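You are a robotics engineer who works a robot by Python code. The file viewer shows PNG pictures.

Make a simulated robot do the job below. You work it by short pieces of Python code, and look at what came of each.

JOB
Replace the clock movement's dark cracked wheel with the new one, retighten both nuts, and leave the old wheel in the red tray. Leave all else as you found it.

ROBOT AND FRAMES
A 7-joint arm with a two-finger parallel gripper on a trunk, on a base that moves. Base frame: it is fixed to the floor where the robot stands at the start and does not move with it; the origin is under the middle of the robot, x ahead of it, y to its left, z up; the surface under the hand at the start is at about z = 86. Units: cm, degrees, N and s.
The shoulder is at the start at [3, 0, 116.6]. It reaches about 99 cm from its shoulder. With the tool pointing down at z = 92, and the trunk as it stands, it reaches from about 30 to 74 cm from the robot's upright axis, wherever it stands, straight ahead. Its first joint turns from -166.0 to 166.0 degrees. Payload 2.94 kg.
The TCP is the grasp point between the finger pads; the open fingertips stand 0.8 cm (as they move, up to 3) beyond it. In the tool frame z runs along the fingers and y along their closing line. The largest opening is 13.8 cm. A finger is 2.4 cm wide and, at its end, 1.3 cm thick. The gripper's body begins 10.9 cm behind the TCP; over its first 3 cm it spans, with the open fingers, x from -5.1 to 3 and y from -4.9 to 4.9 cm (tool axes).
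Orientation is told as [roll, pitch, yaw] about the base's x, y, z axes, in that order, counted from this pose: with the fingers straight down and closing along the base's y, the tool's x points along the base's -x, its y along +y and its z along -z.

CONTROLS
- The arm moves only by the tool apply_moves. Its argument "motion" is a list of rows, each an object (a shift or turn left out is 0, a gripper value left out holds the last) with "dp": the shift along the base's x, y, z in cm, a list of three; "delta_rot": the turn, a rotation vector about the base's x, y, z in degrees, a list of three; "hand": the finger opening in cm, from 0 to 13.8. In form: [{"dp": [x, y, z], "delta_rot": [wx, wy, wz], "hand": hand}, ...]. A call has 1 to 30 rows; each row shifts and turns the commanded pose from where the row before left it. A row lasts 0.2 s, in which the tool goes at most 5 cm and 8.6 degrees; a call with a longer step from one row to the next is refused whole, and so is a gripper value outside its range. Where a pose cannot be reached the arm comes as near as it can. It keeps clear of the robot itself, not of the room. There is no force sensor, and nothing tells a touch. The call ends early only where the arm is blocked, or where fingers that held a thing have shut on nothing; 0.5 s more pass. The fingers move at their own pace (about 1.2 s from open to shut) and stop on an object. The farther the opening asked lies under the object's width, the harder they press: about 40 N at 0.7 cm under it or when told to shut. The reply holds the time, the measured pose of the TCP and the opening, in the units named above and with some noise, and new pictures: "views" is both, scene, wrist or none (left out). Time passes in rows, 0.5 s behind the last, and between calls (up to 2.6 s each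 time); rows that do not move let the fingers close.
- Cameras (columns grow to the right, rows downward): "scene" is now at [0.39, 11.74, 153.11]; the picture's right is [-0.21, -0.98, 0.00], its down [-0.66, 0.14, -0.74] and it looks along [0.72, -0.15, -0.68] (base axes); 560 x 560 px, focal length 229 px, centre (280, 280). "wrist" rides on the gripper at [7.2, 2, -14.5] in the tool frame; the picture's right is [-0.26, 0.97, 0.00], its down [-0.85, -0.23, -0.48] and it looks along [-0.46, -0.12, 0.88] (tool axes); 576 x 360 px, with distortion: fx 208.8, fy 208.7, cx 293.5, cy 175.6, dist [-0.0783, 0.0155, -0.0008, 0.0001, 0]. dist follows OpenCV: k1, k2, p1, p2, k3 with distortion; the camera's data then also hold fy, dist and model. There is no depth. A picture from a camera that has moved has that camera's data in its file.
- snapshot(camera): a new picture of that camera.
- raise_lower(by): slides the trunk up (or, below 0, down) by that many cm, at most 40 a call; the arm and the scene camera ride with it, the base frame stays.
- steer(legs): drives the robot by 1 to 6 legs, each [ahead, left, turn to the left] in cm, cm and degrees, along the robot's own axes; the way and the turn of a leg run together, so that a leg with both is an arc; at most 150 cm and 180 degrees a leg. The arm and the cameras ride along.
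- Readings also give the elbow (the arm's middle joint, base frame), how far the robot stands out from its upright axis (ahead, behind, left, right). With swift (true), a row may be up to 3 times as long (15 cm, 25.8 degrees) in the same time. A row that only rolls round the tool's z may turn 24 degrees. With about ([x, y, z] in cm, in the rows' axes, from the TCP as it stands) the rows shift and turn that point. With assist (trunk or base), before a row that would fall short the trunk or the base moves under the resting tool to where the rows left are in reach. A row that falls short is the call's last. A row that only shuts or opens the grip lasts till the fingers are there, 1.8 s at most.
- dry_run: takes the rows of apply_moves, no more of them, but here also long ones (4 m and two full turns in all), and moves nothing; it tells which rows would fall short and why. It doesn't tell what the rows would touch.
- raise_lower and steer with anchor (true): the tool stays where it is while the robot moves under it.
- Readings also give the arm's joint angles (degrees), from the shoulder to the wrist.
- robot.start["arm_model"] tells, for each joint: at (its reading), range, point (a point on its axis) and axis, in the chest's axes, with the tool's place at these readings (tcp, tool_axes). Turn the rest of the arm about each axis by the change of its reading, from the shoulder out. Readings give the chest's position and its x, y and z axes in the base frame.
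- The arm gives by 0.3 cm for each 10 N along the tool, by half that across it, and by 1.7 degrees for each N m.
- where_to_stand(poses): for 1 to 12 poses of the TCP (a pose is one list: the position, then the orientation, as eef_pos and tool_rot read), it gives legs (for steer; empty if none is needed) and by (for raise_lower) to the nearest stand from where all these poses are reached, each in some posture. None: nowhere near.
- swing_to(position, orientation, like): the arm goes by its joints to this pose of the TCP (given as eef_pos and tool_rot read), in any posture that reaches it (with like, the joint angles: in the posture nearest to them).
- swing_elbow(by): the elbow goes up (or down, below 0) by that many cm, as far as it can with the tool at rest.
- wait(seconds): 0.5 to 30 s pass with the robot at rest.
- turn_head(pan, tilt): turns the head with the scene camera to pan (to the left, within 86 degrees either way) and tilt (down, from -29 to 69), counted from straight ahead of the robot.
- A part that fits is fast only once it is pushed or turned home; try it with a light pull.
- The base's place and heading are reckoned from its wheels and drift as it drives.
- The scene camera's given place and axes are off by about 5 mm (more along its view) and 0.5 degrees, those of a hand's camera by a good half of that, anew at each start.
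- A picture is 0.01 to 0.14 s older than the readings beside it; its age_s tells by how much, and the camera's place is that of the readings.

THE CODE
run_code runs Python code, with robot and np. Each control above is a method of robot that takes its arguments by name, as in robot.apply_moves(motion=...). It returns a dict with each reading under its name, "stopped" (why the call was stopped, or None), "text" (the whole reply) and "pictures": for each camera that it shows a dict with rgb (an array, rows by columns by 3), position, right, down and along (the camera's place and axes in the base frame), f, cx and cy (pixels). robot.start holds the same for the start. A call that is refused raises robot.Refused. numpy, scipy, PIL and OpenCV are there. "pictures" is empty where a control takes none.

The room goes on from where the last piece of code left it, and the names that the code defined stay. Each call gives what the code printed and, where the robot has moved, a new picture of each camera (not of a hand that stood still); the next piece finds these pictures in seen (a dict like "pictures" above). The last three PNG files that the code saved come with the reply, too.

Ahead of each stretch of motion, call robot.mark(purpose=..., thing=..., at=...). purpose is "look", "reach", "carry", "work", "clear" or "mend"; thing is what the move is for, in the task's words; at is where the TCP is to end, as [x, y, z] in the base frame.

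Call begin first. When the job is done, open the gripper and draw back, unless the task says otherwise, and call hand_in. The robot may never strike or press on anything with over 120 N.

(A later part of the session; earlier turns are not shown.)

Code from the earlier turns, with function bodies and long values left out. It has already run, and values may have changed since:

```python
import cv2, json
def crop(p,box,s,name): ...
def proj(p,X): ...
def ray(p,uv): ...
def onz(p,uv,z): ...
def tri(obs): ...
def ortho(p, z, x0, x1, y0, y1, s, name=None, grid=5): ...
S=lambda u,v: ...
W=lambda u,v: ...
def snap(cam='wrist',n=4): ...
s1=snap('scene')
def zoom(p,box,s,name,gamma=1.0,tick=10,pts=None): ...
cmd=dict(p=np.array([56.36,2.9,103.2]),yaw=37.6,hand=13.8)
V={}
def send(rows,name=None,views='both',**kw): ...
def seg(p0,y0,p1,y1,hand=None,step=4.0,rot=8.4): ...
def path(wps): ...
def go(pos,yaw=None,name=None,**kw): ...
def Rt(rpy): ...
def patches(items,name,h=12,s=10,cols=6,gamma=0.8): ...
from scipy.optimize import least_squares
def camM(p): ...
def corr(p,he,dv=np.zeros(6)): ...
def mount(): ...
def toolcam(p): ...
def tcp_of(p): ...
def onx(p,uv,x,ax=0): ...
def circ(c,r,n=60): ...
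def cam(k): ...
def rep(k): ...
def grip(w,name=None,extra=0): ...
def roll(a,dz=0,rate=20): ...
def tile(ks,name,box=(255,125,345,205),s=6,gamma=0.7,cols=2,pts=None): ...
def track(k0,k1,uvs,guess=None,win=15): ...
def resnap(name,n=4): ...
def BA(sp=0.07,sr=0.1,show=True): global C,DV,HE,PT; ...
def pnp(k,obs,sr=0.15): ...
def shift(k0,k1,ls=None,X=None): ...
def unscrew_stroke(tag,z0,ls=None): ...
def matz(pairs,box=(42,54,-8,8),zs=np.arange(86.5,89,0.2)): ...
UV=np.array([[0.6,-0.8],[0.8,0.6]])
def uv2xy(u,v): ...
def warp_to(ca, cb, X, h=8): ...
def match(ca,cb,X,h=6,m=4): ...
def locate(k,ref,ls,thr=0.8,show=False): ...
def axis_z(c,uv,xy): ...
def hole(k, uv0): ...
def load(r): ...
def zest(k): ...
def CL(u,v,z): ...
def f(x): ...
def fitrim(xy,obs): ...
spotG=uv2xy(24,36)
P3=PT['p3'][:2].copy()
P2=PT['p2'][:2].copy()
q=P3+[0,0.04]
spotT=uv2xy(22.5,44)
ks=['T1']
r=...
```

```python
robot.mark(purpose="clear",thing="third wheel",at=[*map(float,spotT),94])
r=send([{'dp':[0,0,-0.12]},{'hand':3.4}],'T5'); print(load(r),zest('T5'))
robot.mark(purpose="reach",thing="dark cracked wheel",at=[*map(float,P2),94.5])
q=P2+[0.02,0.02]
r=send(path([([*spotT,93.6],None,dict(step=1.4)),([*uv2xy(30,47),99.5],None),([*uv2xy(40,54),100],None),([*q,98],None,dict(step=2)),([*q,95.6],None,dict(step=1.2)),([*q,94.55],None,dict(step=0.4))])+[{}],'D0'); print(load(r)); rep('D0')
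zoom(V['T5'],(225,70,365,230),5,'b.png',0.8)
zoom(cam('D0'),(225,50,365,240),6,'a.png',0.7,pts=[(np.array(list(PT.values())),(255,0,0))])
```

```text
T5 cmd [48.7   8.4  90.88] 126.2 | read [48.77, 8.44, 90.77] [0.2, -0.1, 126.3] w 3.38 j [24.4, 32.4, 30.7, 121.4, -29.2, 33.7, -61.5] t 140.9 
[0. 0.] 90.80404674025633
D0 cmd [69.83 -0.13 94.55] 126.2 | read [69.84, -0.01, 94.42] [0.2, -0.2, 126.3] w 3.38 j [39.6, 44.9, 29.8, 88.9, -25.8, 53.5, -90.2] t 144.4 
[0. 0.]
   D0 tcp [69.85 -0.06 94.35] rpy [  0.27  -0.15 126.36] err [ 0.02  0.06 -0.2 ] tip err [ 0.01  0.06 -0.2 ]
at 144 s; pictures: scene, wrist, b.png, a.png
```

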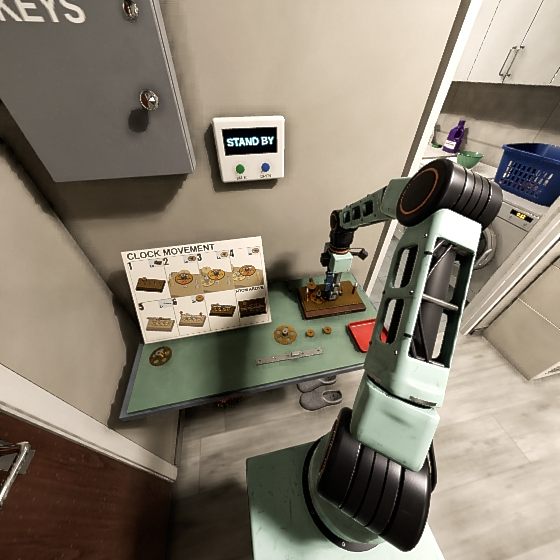

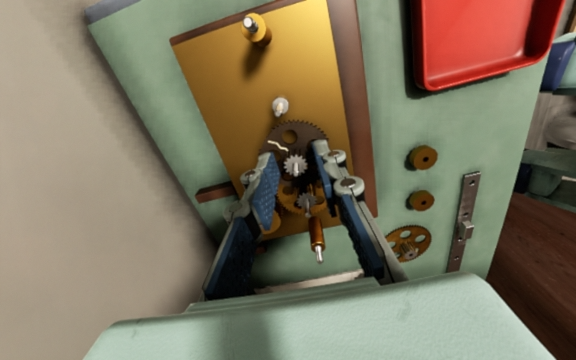

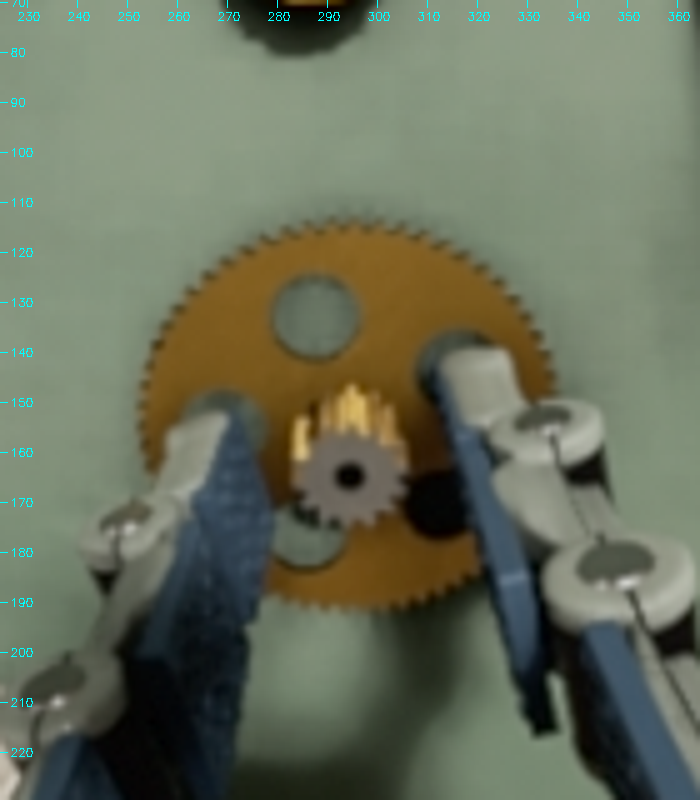

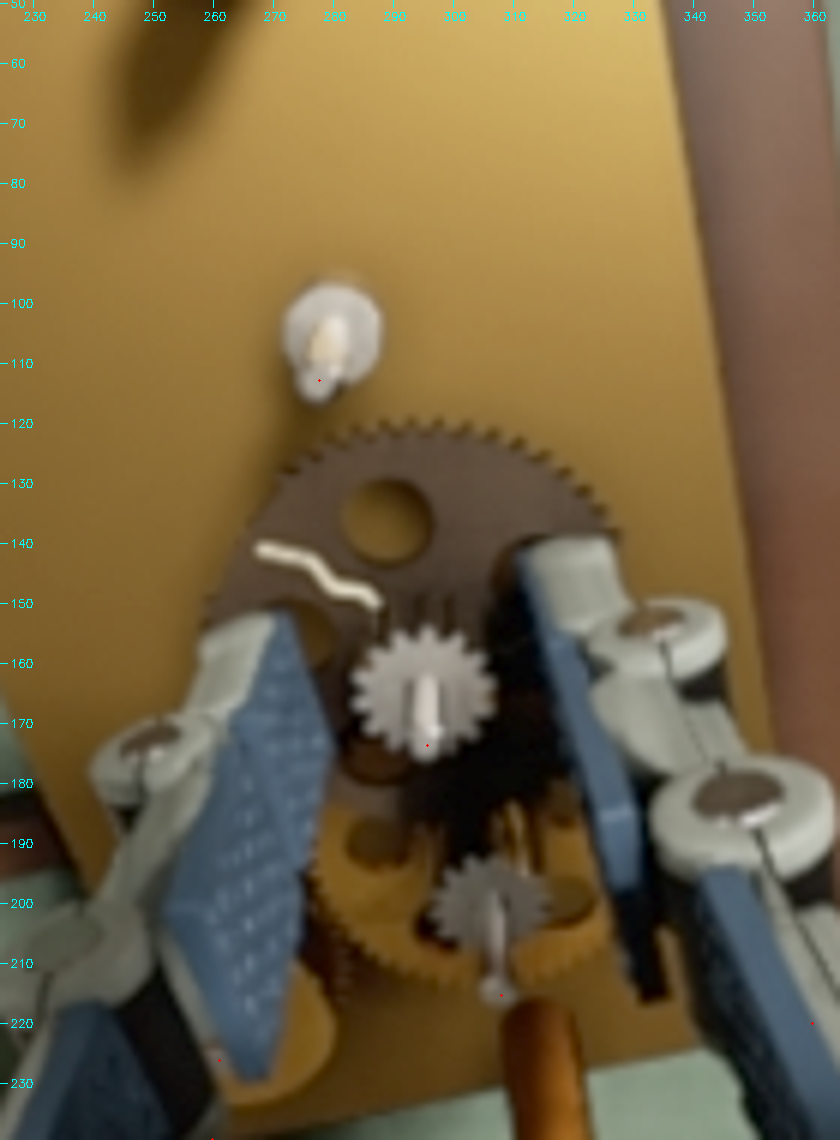

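```python
r=send([{'dp':[-0.02,-0.03,0.05]},{'hand':1.1}],'D1'); print(load(r)); ks=['D1']
robot.mark(purpose="carry",thing="dark cracked wheel",at=[*map(float,uv2xy(50,37.8)),91.2])
if 1.6<r['width']<2.3:
  for i,(n,s) in enumerate(((4,0.18),(11,0.3))):
    k='D2%d'%i; r=send([{'dp':[0,0,s]}]*n+[{}],k); ks.append(k)
    lag=cmd['p'][2]-zest(k); print(load(r),'lag',lag)
    if r['stopped'] or lag>0.35: break
tile(ks,'a.png',box=(240,80,350,250),s=4,cols=3,gamma=0.7)
zoom(V['B10'],(20,55,240,225),5,'b.png',0.8)
zoom(V['T21'],(380,0,520,140),6,'c.png',0.8)
```

```text
D1 cmd [69.81 -0.16 94.6 ] 126.2 | read [69.91, -0.16, 94.47] [0.5, -0.2, 126.4] w 1.78 j [39.6, 44.9, 29.8, 88.6, -25.7, 53.9, -90.2] t 145.6 
[-3. -1.]
D20 cmd [69.81 -0.16 95.32] 126.2 | read [69.81, -0.11, 95.19] [0.2, -0.2, 126.4] w 1.78 j [39.9, 44.1, 30.2, 88.7, -25.3, 54.4, -90.5] t 146.7 
[0. 0.] lag 0.041973739301269575
D21 cmd [69.81 -0.16 98.62] 126.2 | read [69.8, -0.28, 98.75] [0.2, -0.1, 126.4] w 1.78 j [40.7, 41.3, 31.3, 87.5, -23.7, 58.2, -91.8] t 149.4 
[0. 0.] lag -0.041266921792939115
at 149 s; pictures: scene, wrist, a.png, b.png, c.png
```

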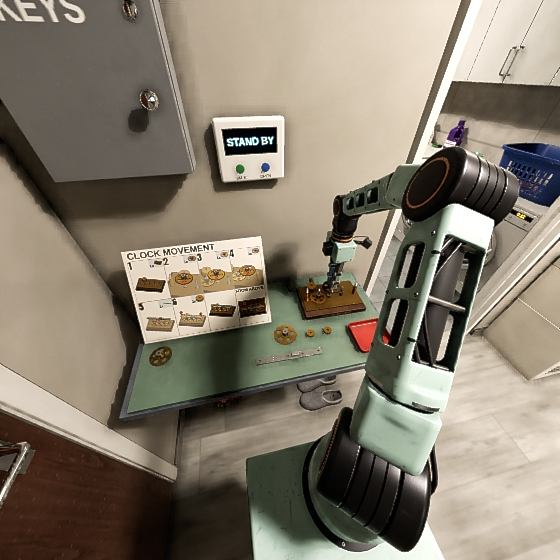

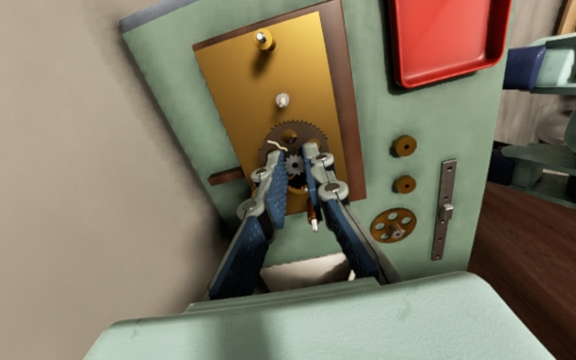

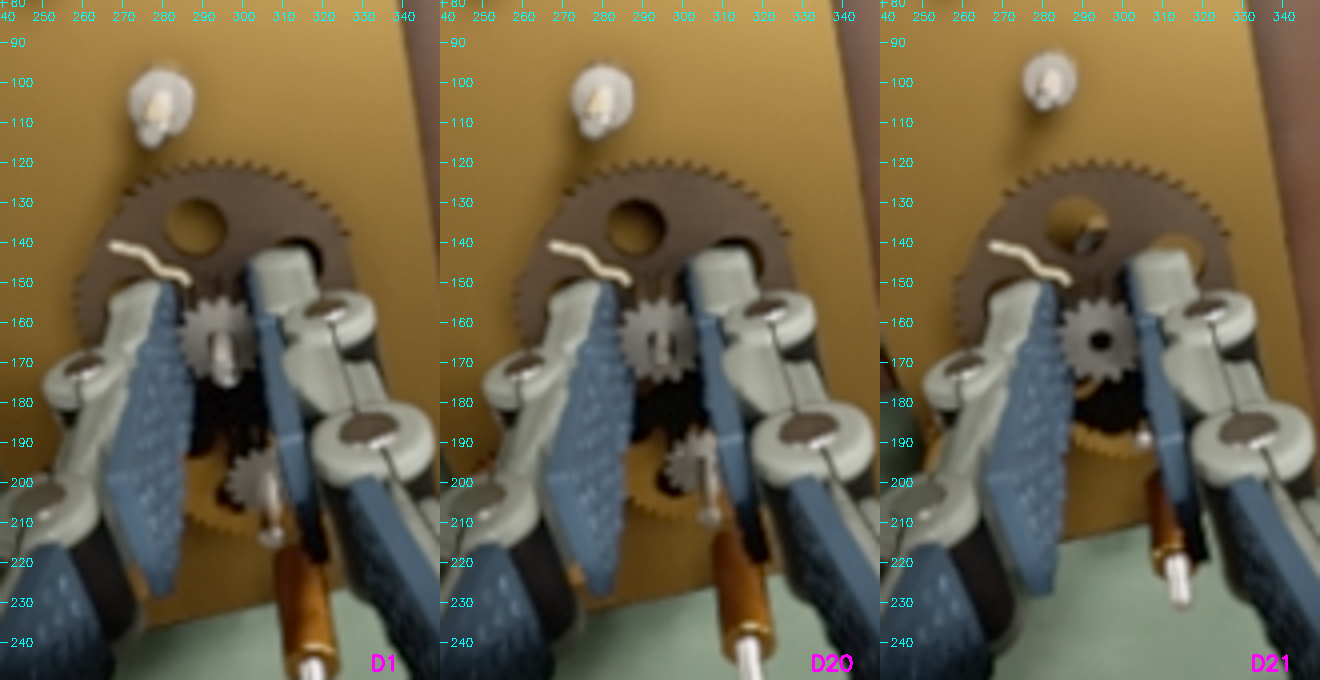

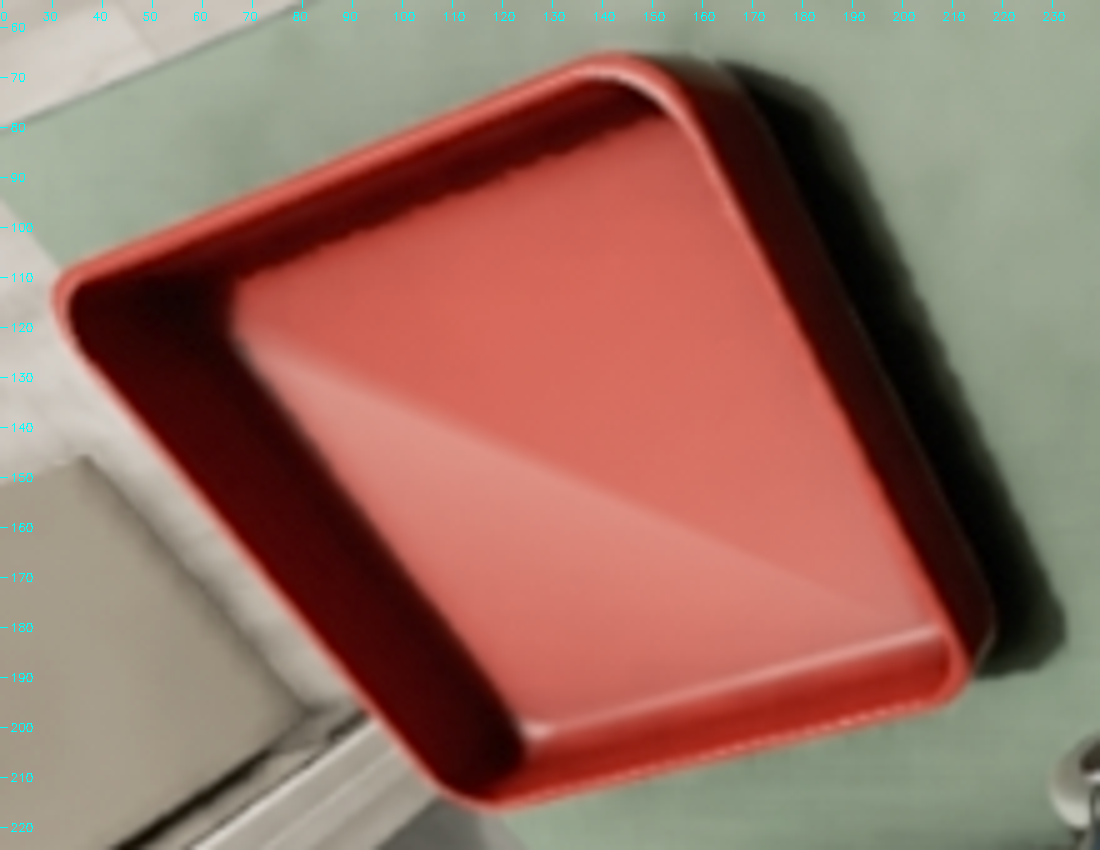

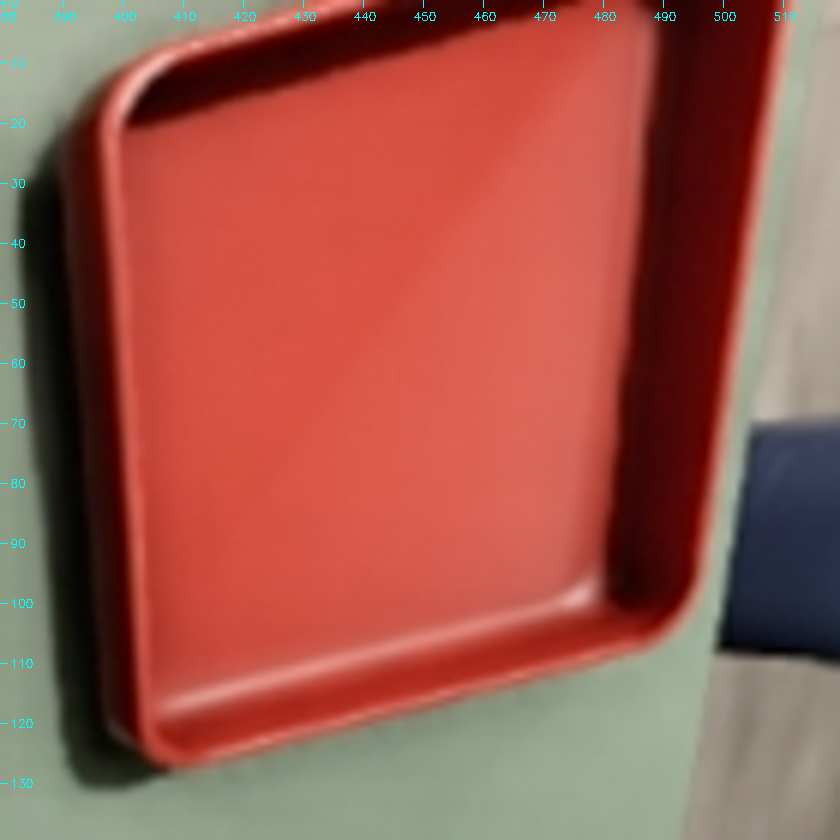

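```python
for z in (89.0,89.5,90):
    print(z,[UV@onz(cam('B10'),q,z)[:2] for q in [(90,85),(190,135),(160,206),(70,165)]],[UV@onz(cam('T21'),q,z)[:2] for q in [(502,55),(450,118),(398.5,70),(425,2)]])
NW,e=tri([(C['a4'],(10.5,238.3)),(C['a8'],(59.3,270.3)),(C['A6'],(70,258.5)),(C['a7'],(573.5,242.3)),(s1,(158.7,352.7))]); print(NW,UV@NW[:2],e)
print([onz(C[k],q,89.45) for k,q in [('a4',(10.5,238.3)),('a8',(59.3,270.3)),('A6',(70,258.5)),('a7',(573.5,242.3))]],onz(s1,(158.7,352.7),89.45))
print('left wall',UV@onz(s1,(177,470),0)[:2],UV@onz(s1,(180,415),0)[:2],'table left',UV@onz(s1,(122,418),87.4)[:2])
tr=uv2xy(49.8,37.8)
print(robot.dry_run(motion=[{'dp':[*map(float,tr-cmd['p'][:2]),0]},{'dp':[0,0,-7.5]},{'dp':[0,0,6]},{'dp':[*map(float,uv2xy(20,41)-tr),0]},{'dp':[*map(float,NW[:2]-uv2xy(20,41)),0]},{'dp':[0,0,-6.5]}])['text'])
```

```text
89.0 [array([50.04, 32.26]), array([44.37, 37.81]), array([50.68, 43.42]), array([56.65, 37.33])] [array([49.62, 31.78]), array([43.95, 37.12]), array([50.76, 43.08]), array([56.26, 40.14])]
89.5 [array([49.57, 32.35]), array([44.08, 37.72]), array([50.18, 43.15]), array([55.97, 37.26])] [array([49.72, 32.24]), array([44.16, 37.46]), array([50.84, 43.3 ]), array([56.21, 40.43])]
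90 [array([49.1 , 32.45]), array([43.78, 37.63]), array([49.69, 42.89]), array([55.29, 37.19])] [array([49.81, 32.69]), array([44.37, 37.81]), array([50.91, 43.52]), array([56.17, 40.71])]
[25.05 40.1  89.41] [-17.05  44.1 ] [array([ 2. , -0.4]), array([ 0.6, -0.3]), array([ 1. , -0.1]), array([ 0.7, -0.3]), array([-0.9, -1.2])]
[array([24.81, 40.37, 89.45]), array([24.98, 40.19, 89.45]), array([25.01, 40.26, 89.45]), array([25.2 , 40.08, 89.45])] [24.86 39.48 89.45]
left wall [-35.83  31.33] [-37.47  57.85] table left [-23.34  27.37]
every row is in reach
at 149 s; pictures: scene, wrist
```

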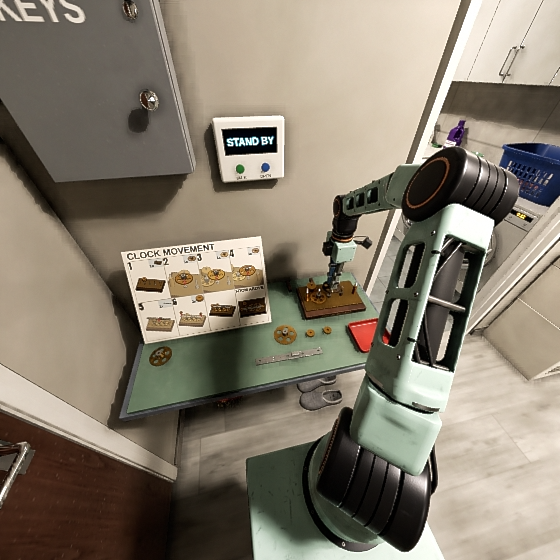

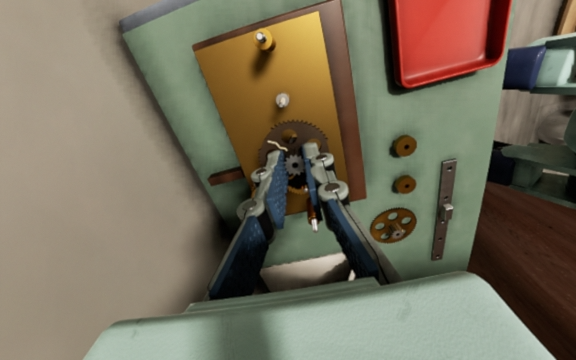

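```python
tr=uv2xy(50.1,37.75)
robot.mark(purpose="carry",thing="dark cracked wheel",at=[*map(float,tr),91.1])
r=send(path([([*uv2xy(42.3,54.5),99.6],None,dict(step=1.2)),([*uv2xy(46,46),98.8],None,dict(step=3.2)),([*uv2xy(49.6,38.8),95],None,dict(step=3.2)),([*tr,92.6],None,dict(step=1.5)),([*tr,91.2],None,dict(step=0.35))])+[{}],'D3'); print(load(r),zest('D3'))
zoom(V['D3'],(200,70,400,240),5,'a.png',0.8)
```

```text
D3 cmd [ 60.26 -17.43  91.2 ] 126.2 | read [60.31, -17.5, 91.25] [0.3, -0.2, 126.5] w 1.78 j [61.6, 33.7, 28.7, 116.8, -26.8, 36.3, -103.6] t 152.5 
[-1.  0.] 91.20792431755245
at 153 s; pictures: scene, wrist, a.png
```

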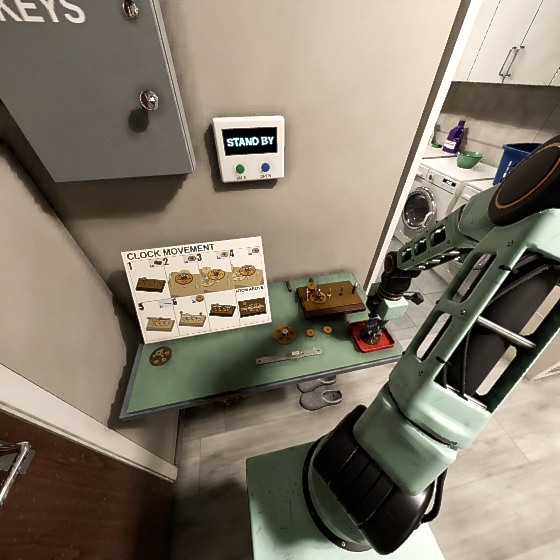

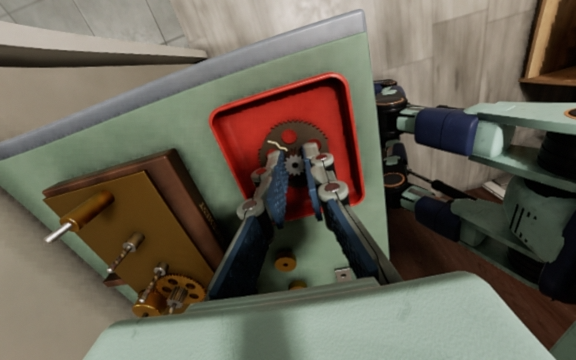

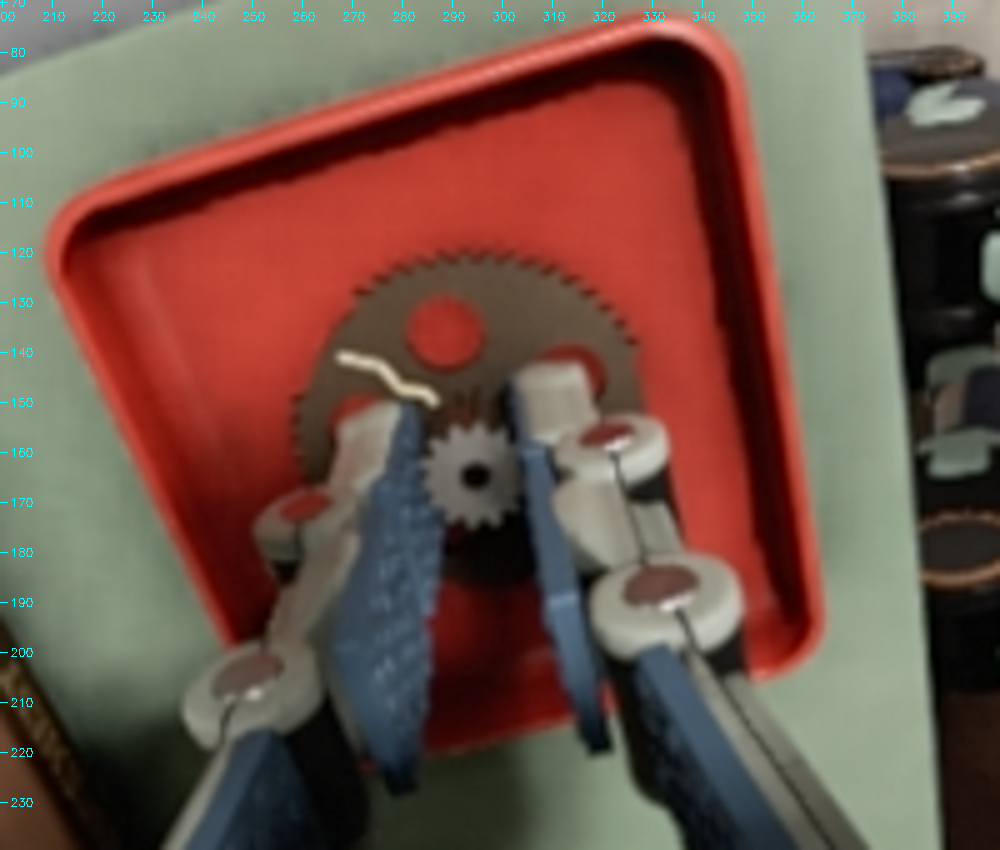

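```python
robot.mark(purpose="clear",thing="dark cracked wheel",at=[*map(float,tr),94.5])
r=send([{'dp':[0,0,-0.12]},{'hand':3.6}],'D4'); print(load(r),zest('D4'))
q=np.array([25.03,40.2])
robot.mark(purpose="reach",thing="new wheel",at=[*map(float,q),90.8])
r=send(path([([*tr,94],None,dict(step=1.5)),([*uv2xy(46,38.5),96],None),([*uv2xy(20,42),96.5],None,dict(step=4.8)),([*uv2xy(-13,43.5),95.5],None,dict(step=4.8)),([*q,93.4],None,dict(step=1.8))])+[{}],'N0'); print(load(r)); rep('N0')
zoom(V['D4'],(200,70,400,240),4,'a.png',0.8)
zoom(V['N0'],(245,100,345,200),10,'b.png',0.7,5)
```

```text
D4 cmd [ 60.26 -17.43  91.08] 126.2 | read [60.39, -17.46, 90.91] [0.3, -0.2, 126.5] w 3.55 j [61.5, 33.9, 28.5, 116.8, -27.0, 36.0, -103.5] t 153.4 
[0. 0.] 90.9297653809468
N0 cmd [25.03 40.2  93.4 ] 126.2 | read [24.9, 40.25, 93.35] [0.2, 0.0, 126.4] w 3.55 j [-24.5, 50.7, 32.6, 81.3, -29.7, 56.8, -24.8] t 158.1 
[0. 1.]
   N0 tcp [25.04 40.29 93.22] rpy [  0.16   0.04 126.46] err [ 0.01  0.09 -0.18] tip err [ 0.    0.08 -0.18]
at 158 s; pictures: scene, wrist, a.png, b.png
```

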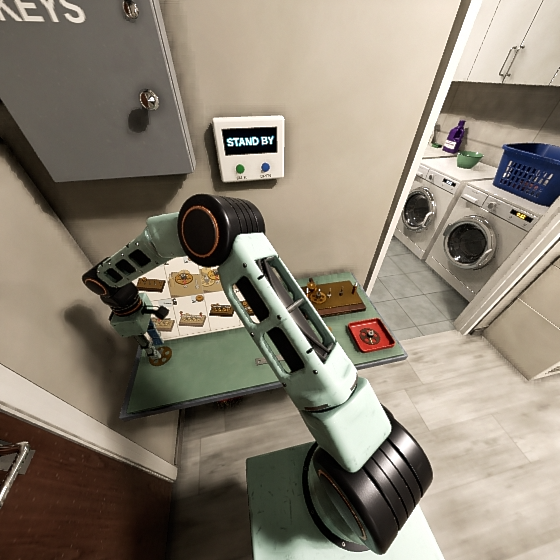

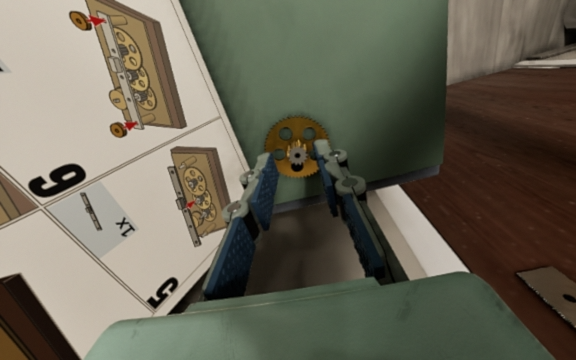

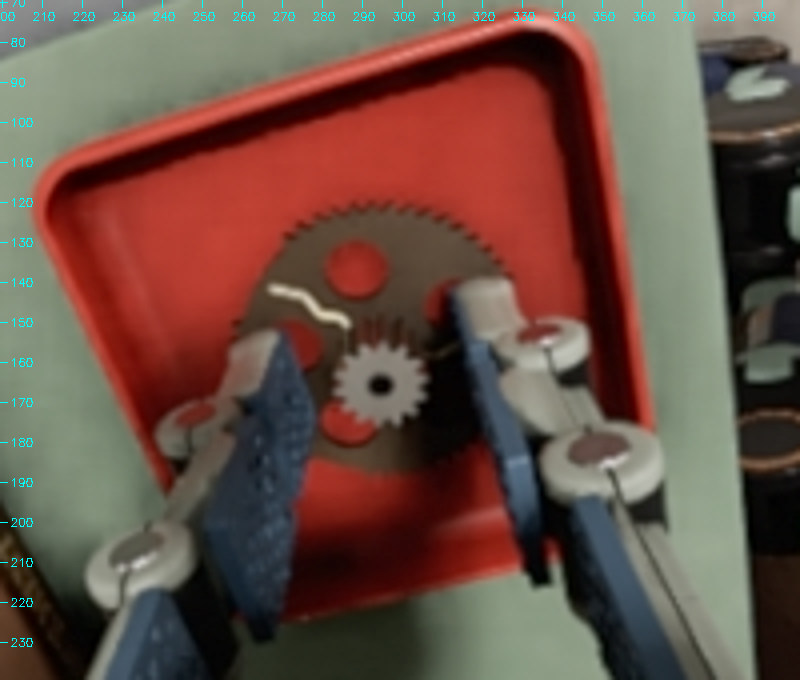

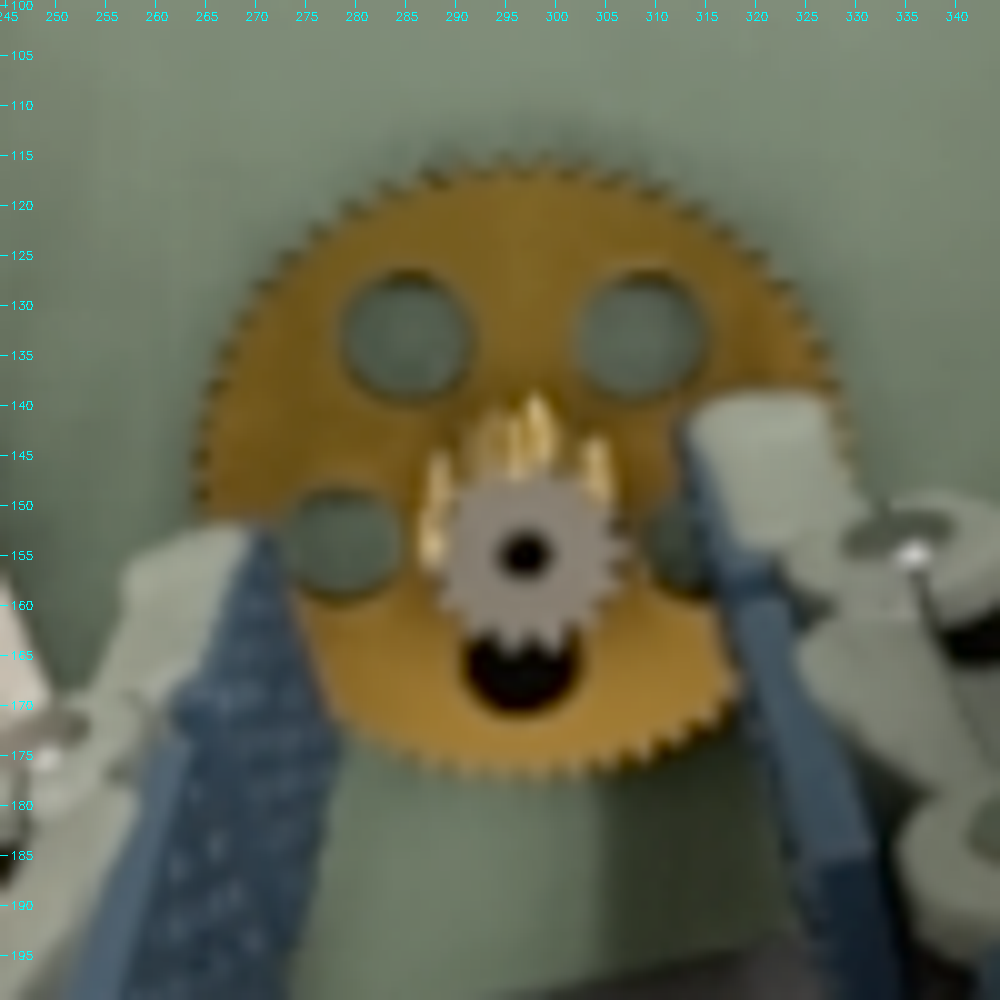

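```python
def dark(k,uv0,R_=4.2):
    uv=np.array(uv0,float); g=np.arange(-48,49)/8; im0=V[k]['rgb'].astype(np.float32).mean(2)
    for i in range(4):
        A,B=np.meshgrid(uv[0]+g,uv[1]+g); im=cv2.remap(im0,A.astype(np.float32),B.astype(np.float32),cv2.INTER_CUBIC)
        rr=np.hypot(A-uv[0],B-uv[1]); bg=np.median(im[(rr>R_)&(rr<R_+1.5)]); w=np.clip(bg*0.85-im,0,bg*0.5)*(rr<R_)
        uv=np.array([(A*w).sum(),(B*w).sum()])/w.sum()
    return uv
def pest(k): return (np.array(V[k]['e']['r']['eef_pos'])+tcp_of(V[k])[0])/2
def cam2(k): return corr(V[k],HE,np.r_[pest(k)-tcp_of(V[k])[0],0,0,0])
T=toolcam(V['N0'])
for k in ['T21','T4','T5','D21','D3']: 
    uv=dark(k,(294.5,164.6)); print(k,uv,onx(T,uv,1.4,2))
uv=dark('N0',(296.9,154.9)); X=onz(cam2('N0'),uv,89.38); print(uv,X,'rim r',[np.linalg.norm(onz(cam2('N0'),q,87.65)[:2]-X[:2]) for q in [(297,115),(263.7,147),(297,178)]])
off=pest('N0')-cmd['p']; print('off',off)
q=X[:2]-off[:2]*0.7
r=send(path([([*q,91.9],None,dict(step=0.8)),([*q,90.95],None,dict(step=0.35))])+[{}],'N1'); print(load(r),zest('N1'))
uv=dark('N1',(294.5,164.6)); print(uv,onx(T,uv,zest('N1')-89.38,2))
zoom(V['N1'],(245,110,345,205),8,'a.png',0.7,5)
```

```text
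T21 [295.21 164.81] [-0.01  0.05  1.4 ]
T4 [294.93 164.66] [0.01 0.03 1.4 ]
T5 [294.48 164.85] [ 0.   -0.01  1.4 ]
D21 [295.23 165.02] [-0.03  0.05  1.4 ]
D3 [295.39 165.1 ] [-0.04  0.06  1.4 ]
[297.01 155.05] [24.68 40.34 89.38] rim r [np.float64(3.394351287713552), np.float64(3.379674937270617), np.float64(3.46983320430782)]
off [-0.06  0.07 -0.11]
N1 cmd [24.72 40.29 90.95] 126.2 | read [24.7, 40.34, 90.85] [0.2, -0.1, 126.5] w 3.55 j [-25.4, 52.8, 31.5, 81.6, -30.6, 54.4, -24.0] t 159.3 
[0. 0.] 90.85243423414637
[295.21 164.66] [-0.03  0.04  1.47]
at 159 s; pictures: scene, wrist, a.png
```

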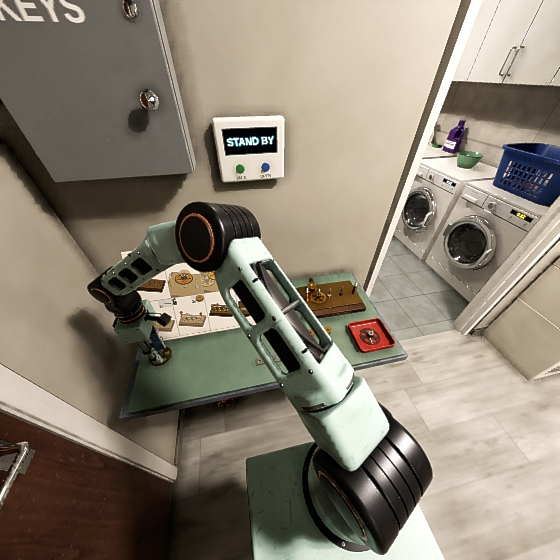

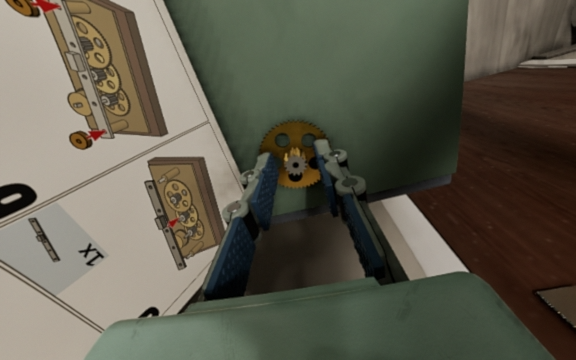

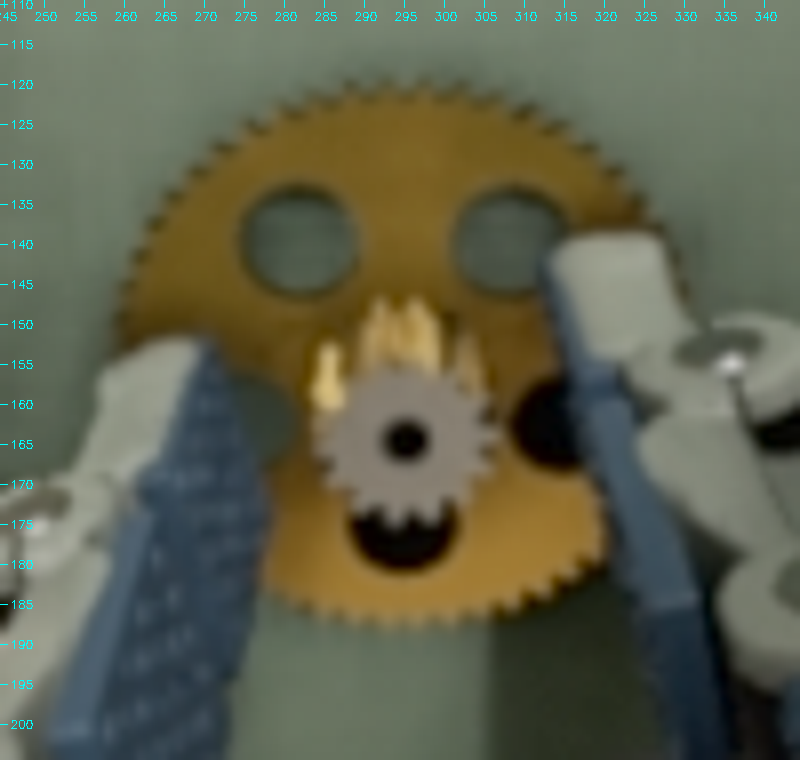

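```python
r=grip(1.1,'N2'); print(load(r),dark('N2',(294.5,164.6)))
if 1.6<r['width']<2.1:
    robot.mark(purpose="carry",thing="new wheel",at=[69.81,-0.16,94.5])
    r=send(path([([*q,92.2],None,dict(step=0.7)),([*uv2xy(-13,43.3),95],None,dict(step=2.8)),([*uv2xy(20,44),99],None,dict(step=4.8)),([*uv2xy(37,48.5),100.4],None,dict(step=4.5)),([*uv2xy(41.3,54),100.2],None,dict(step=3.6)),([69.81,-0.16,99.6],None,dict(step=1)),([69.81,-0.16,98.7],None,dict(step=0.3))])+[{}],'N3'); print(load(r),dark('N3',(294.5,164.6))); rep('N3')
    tile(['D21','N3'],'a.png',box=(240,80,350,250),s=6,cols=2,gamma=0.7)
```

```text
N2 cmd [24.72 40.29 90.95] 126.2 | read [24.7, 40.31, 90.84] [0.2, -0.1, 126.4] w 1.67 j [-25.4, 52.8, 31.5, 81.6, -30.6, 54.3, -24.0] t 160.4 
[0. 0.] [294.74 165.14]
N3 cmd [69.81 -0.16 98.7 ] 126.2 | read [69.84, -0.18, 98.59] [0.2, -0.1, 126.4] w 1.67 j [40.8, 41.4, 31.6, 87.6, -24.1, 58.1, -91.4] t 165.2 
[1. 1.] [295.33 165.31]
   N3 tcp [69.93 -0.11 98.51] rpy [  0.18   0.01 126.43] err [ 0.12  0.05 -0.19] tip err [ 0.12  0.05 -0.19]
at 165 s; pictures: scene, wrist, a.png
```

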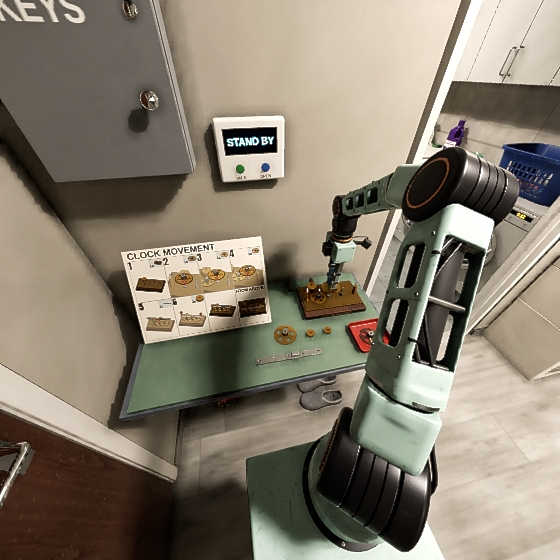

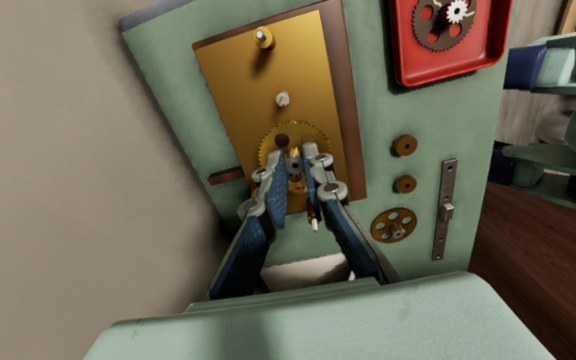

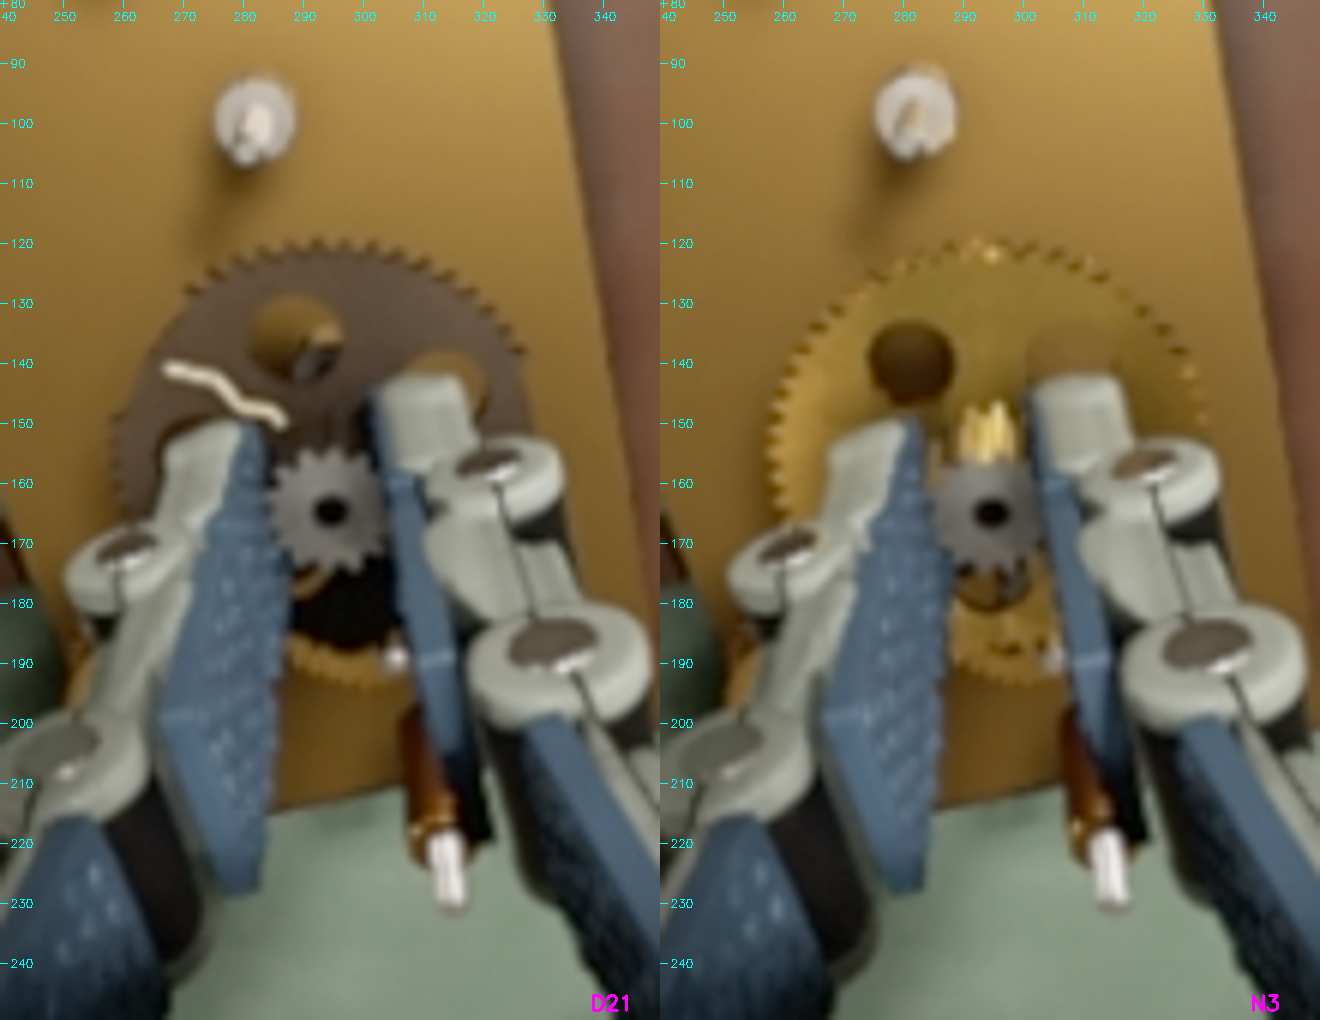

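```python
def relcam(cr,k,X,show=False,thr=0.85):
    c=cam2(k)
    for it in range(2):
        U=[];Xs=[]
        for x in X:
            a,b=proj(cr,x),proj(c,x)
            if min(a.min(),b.min())<9 or max(a[0],b[0])>566: continue
            uv,qq=match(cr,c,x,h=7,m=4)
            if qq>thr: U.append(uv);Xs.append(x)
        U=np.array(U);Xs=np.array(Xs); c0=cam2(k)
        s=least_squares(lambda x:np.r_[(proj(corr(c0,np.zeros(6),x),Xs)-U).ravel()/0.15,x[:3]/0.15,x[3:]/0.15],np.zeros(6),loss='soft_l1')
        c=corr(c0,np.zeros(6),s.x)
    if show: print(k,len(U),'res',np.round(s.fun[:-6]*.15,1),'dv',s.x)
    return c
def t2w(c,x):
    Tc=toolcam(V['N0']); return c['position']+camM(c)@camM(Tc).T@(np.array(x,float)-Tc['position'])
def w2t(c,X):
    Tc=toolcam(V['N0']); return Tc['position']+camM(Tc)@camM(c).T@(np.array(X,float)-c['position'])
NUTA=np.array([52.61,0.7,88.72]); NUTB=np.array([56.19,-4.16,88.72])
F0=[PT[l] for l in ['sA','sB','gBR','gFR','cFR','cFL']]+[NUTA,NUTB]
F2=F0+[np.r_[P3,91.7],np.r_[PT['sB'][:2],94.2],np.r_[PT['sA'][:2],94.2]]
cD20=relcam(C['G0'],'D20',F0,True)
T=toolcam(V['N0'])
bo=onx(T,dark('D21',(294.5,164.6)),1.4,2); bn=onx(T,dark('N3',(294.5,164.6)),1.44,2); print(bo,bn)
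ref=t2w(cD20,bo+[0,0,2.0]); print('ref',ref)
for k,b in (('D1',bo),('D21',bo),('N3',bn)):
    c=relcam(cD20,k,F2,True); print('   ',t2w(c,b+[0,0,2.0]),t2w(c,b+[0,0,2.0])-ref)
```

```text
D20 5 res [-0.   0.2  0.  -0.   0.5 -0.6 -0.  -0.1 -0.1  0.1] dv [-0.02 -0.02  0.02 -0.   -0.22  0.11]
[-0.03  0.05  1.4 ] [-0.08  0.04  1.44]
ref [69.79 -0.16 91.88]
D1 9 res [ 0.  -0.1 -0.1 -0.1 -0.1  0.  -0.   0.  -0.  -0.   0.1 -0.   0.   0.
  0.2  0.3 -0.1  0. ] dv [-0.09  0.06  0.02 -0.05 -0.18  0.08]
    [69.78 -0.12 91.13] [-0.01  0.04 -0.75]
D21 8 res [ 0.  -0.1  0.4  0.4  0.  -0.  -0.   0.1 -0.   0.   0.1 -0.1 -0.2  0.1
 -0.4 -0.9] dv [ 0.07  0.07 -0.02 -0.05 -0.06  0.05]
    [69.84 -0.29 95.23] [ 0.05 -0.13  3.35]
N3 8 res [-0.   0.   0.1  0.3  0.1 -0.  -0.   0.  -0.  -0.1  0.  -0.1 -0.6 -0.5
 -0.   0.4] dv [-0.02 -0.02  0.05 -0.04  0.03  0.01]
    [69.77 -0.15 95.16] [-0.01  0.01  3.27]
at 165 s; pictures: none, as the robot has not moved
```

```python
r=send([{'dp':[0,0,-0.15]}]*7+[{}],'N4'); print(load(r),'lag',zest('N4')-cmd['p'][2],dark('N4',(294.5,164.6)))
c=relcam(cD20,'N4',F2,True); print(t2w(c,bn+[0,0,2.0]),t2w(c,bn+[0,0,2.0])-ref)
tile(['N3','N4'],'a.png',box=(240,80,350,250),s=6,cols=2,gamma=0.7)
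```

```text
N4 cmd [69.81 -0.16 97.65] 126.2 | read [69.9, -0.16, 97.46] [0.3, 0.0, 126.5] w 1.67 j [40.4, 42.3, 31.1, 88.1, -24.6, 56.9, -90.9] t 167.0 
[2. 0.] lag -0.22629688325339714 [295.35 165.31]
N4 9 res [ 0.  -0.   0.2  0.1  0.1 -0.   0.  -0.   0.  -0.   0.  -0.  -0.2  0.2
 -0.3 -0.4  0.   0.1] dv [-0.05  0.11  0.05  0.02  0.08  0.1 ]
[69.76 -0.11 94.04] [-0.03  0.05  2.16]
at 167 s; pictures: scene, wrist, a.png
```

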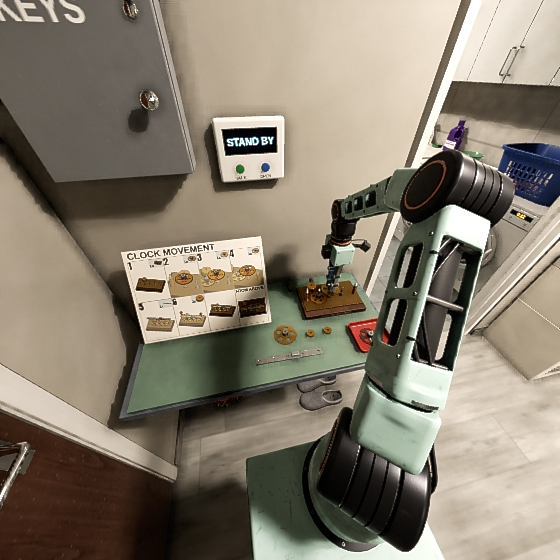

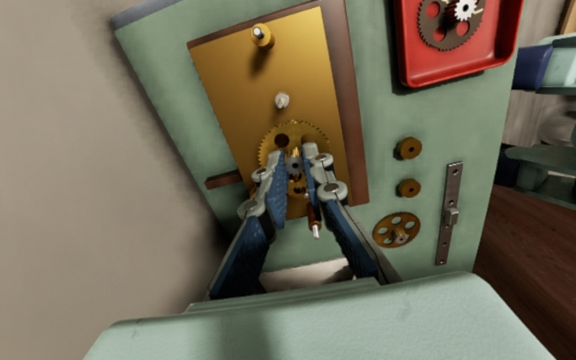

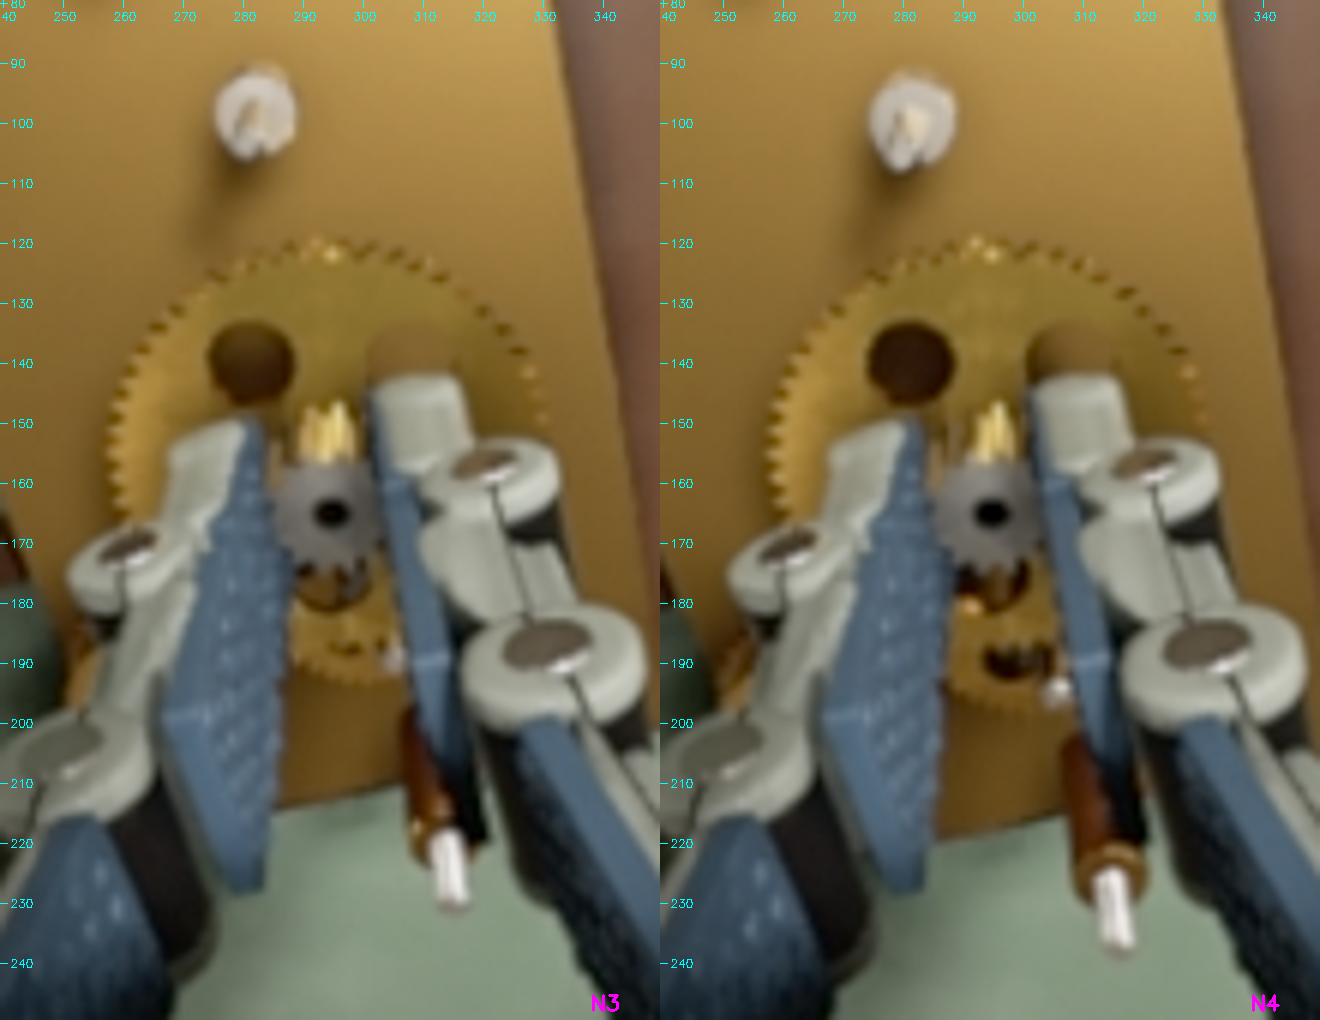

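```python
def st(k,cr,F,b,ref):
    c=relcam(cr,k,F); d=t2w(c,b)-ref; print('   ',k,'rel',d,'load',load(V[k]['e']['r']),'lag %.2f'%(zest(k)-V[k]['e']['cp'][2])); return d
cD1=relcam(cD20,'D1',F2); seat2=t2w(cD1,bo+[0,0,2.0])
r=send([{'dp':[0,-0.005,-0.3]}]*4+[{'dp':[0,0,-0.16]}]*5+[{}],'N5'); d=st('N5',cD20,F2,bn+[0,0,2],seat2); ks=['D1','N5']
if d[2]<1.08:
    robot.mark(purpose="work",thing="new wheel",at=[69.81,-0.16,94.5])
    r=send([{'dp':[0,0,-0.2]}]*4+[{'dp':[0,0,-0.13]}]*4+[{}],'N6'); d=st('N6',cD1,F2,bn+[0,0,2],seat2); ks.append('N6')
tile(ks,'a.png',box=(255,90,335,230),s=5.5,cols=3,gamma=0.7)
```

```text
N5 cmd [69.81 -0.18 95.65] 126.2 | read [69.79, -0.21, 95.52] [0.2, 0.0, 126.4] w 1.67 j [40.1, 43.8, 30.4, 88.7, -25.4, 54.6, -90.5] t 169.0 
    N5 rel [ 0.01 -0.06  1.01] load [1. 1.] lag -0.10
N6 cmd [69.81 -0.18 94.33] 126.2 | read [69.77, -0.15, 94.6] [0.1, 0.0, 126.4] w 1.67 j [39.7, 44.8, 29.9, 88.9, -25.9, 53.5, -90.1] t 170.9 
    N6 rel [ 0.   -0.03  0.02] load [-5. -2.] lag 0.23
at 171 s; pictures: scene, wrist, a.png
```

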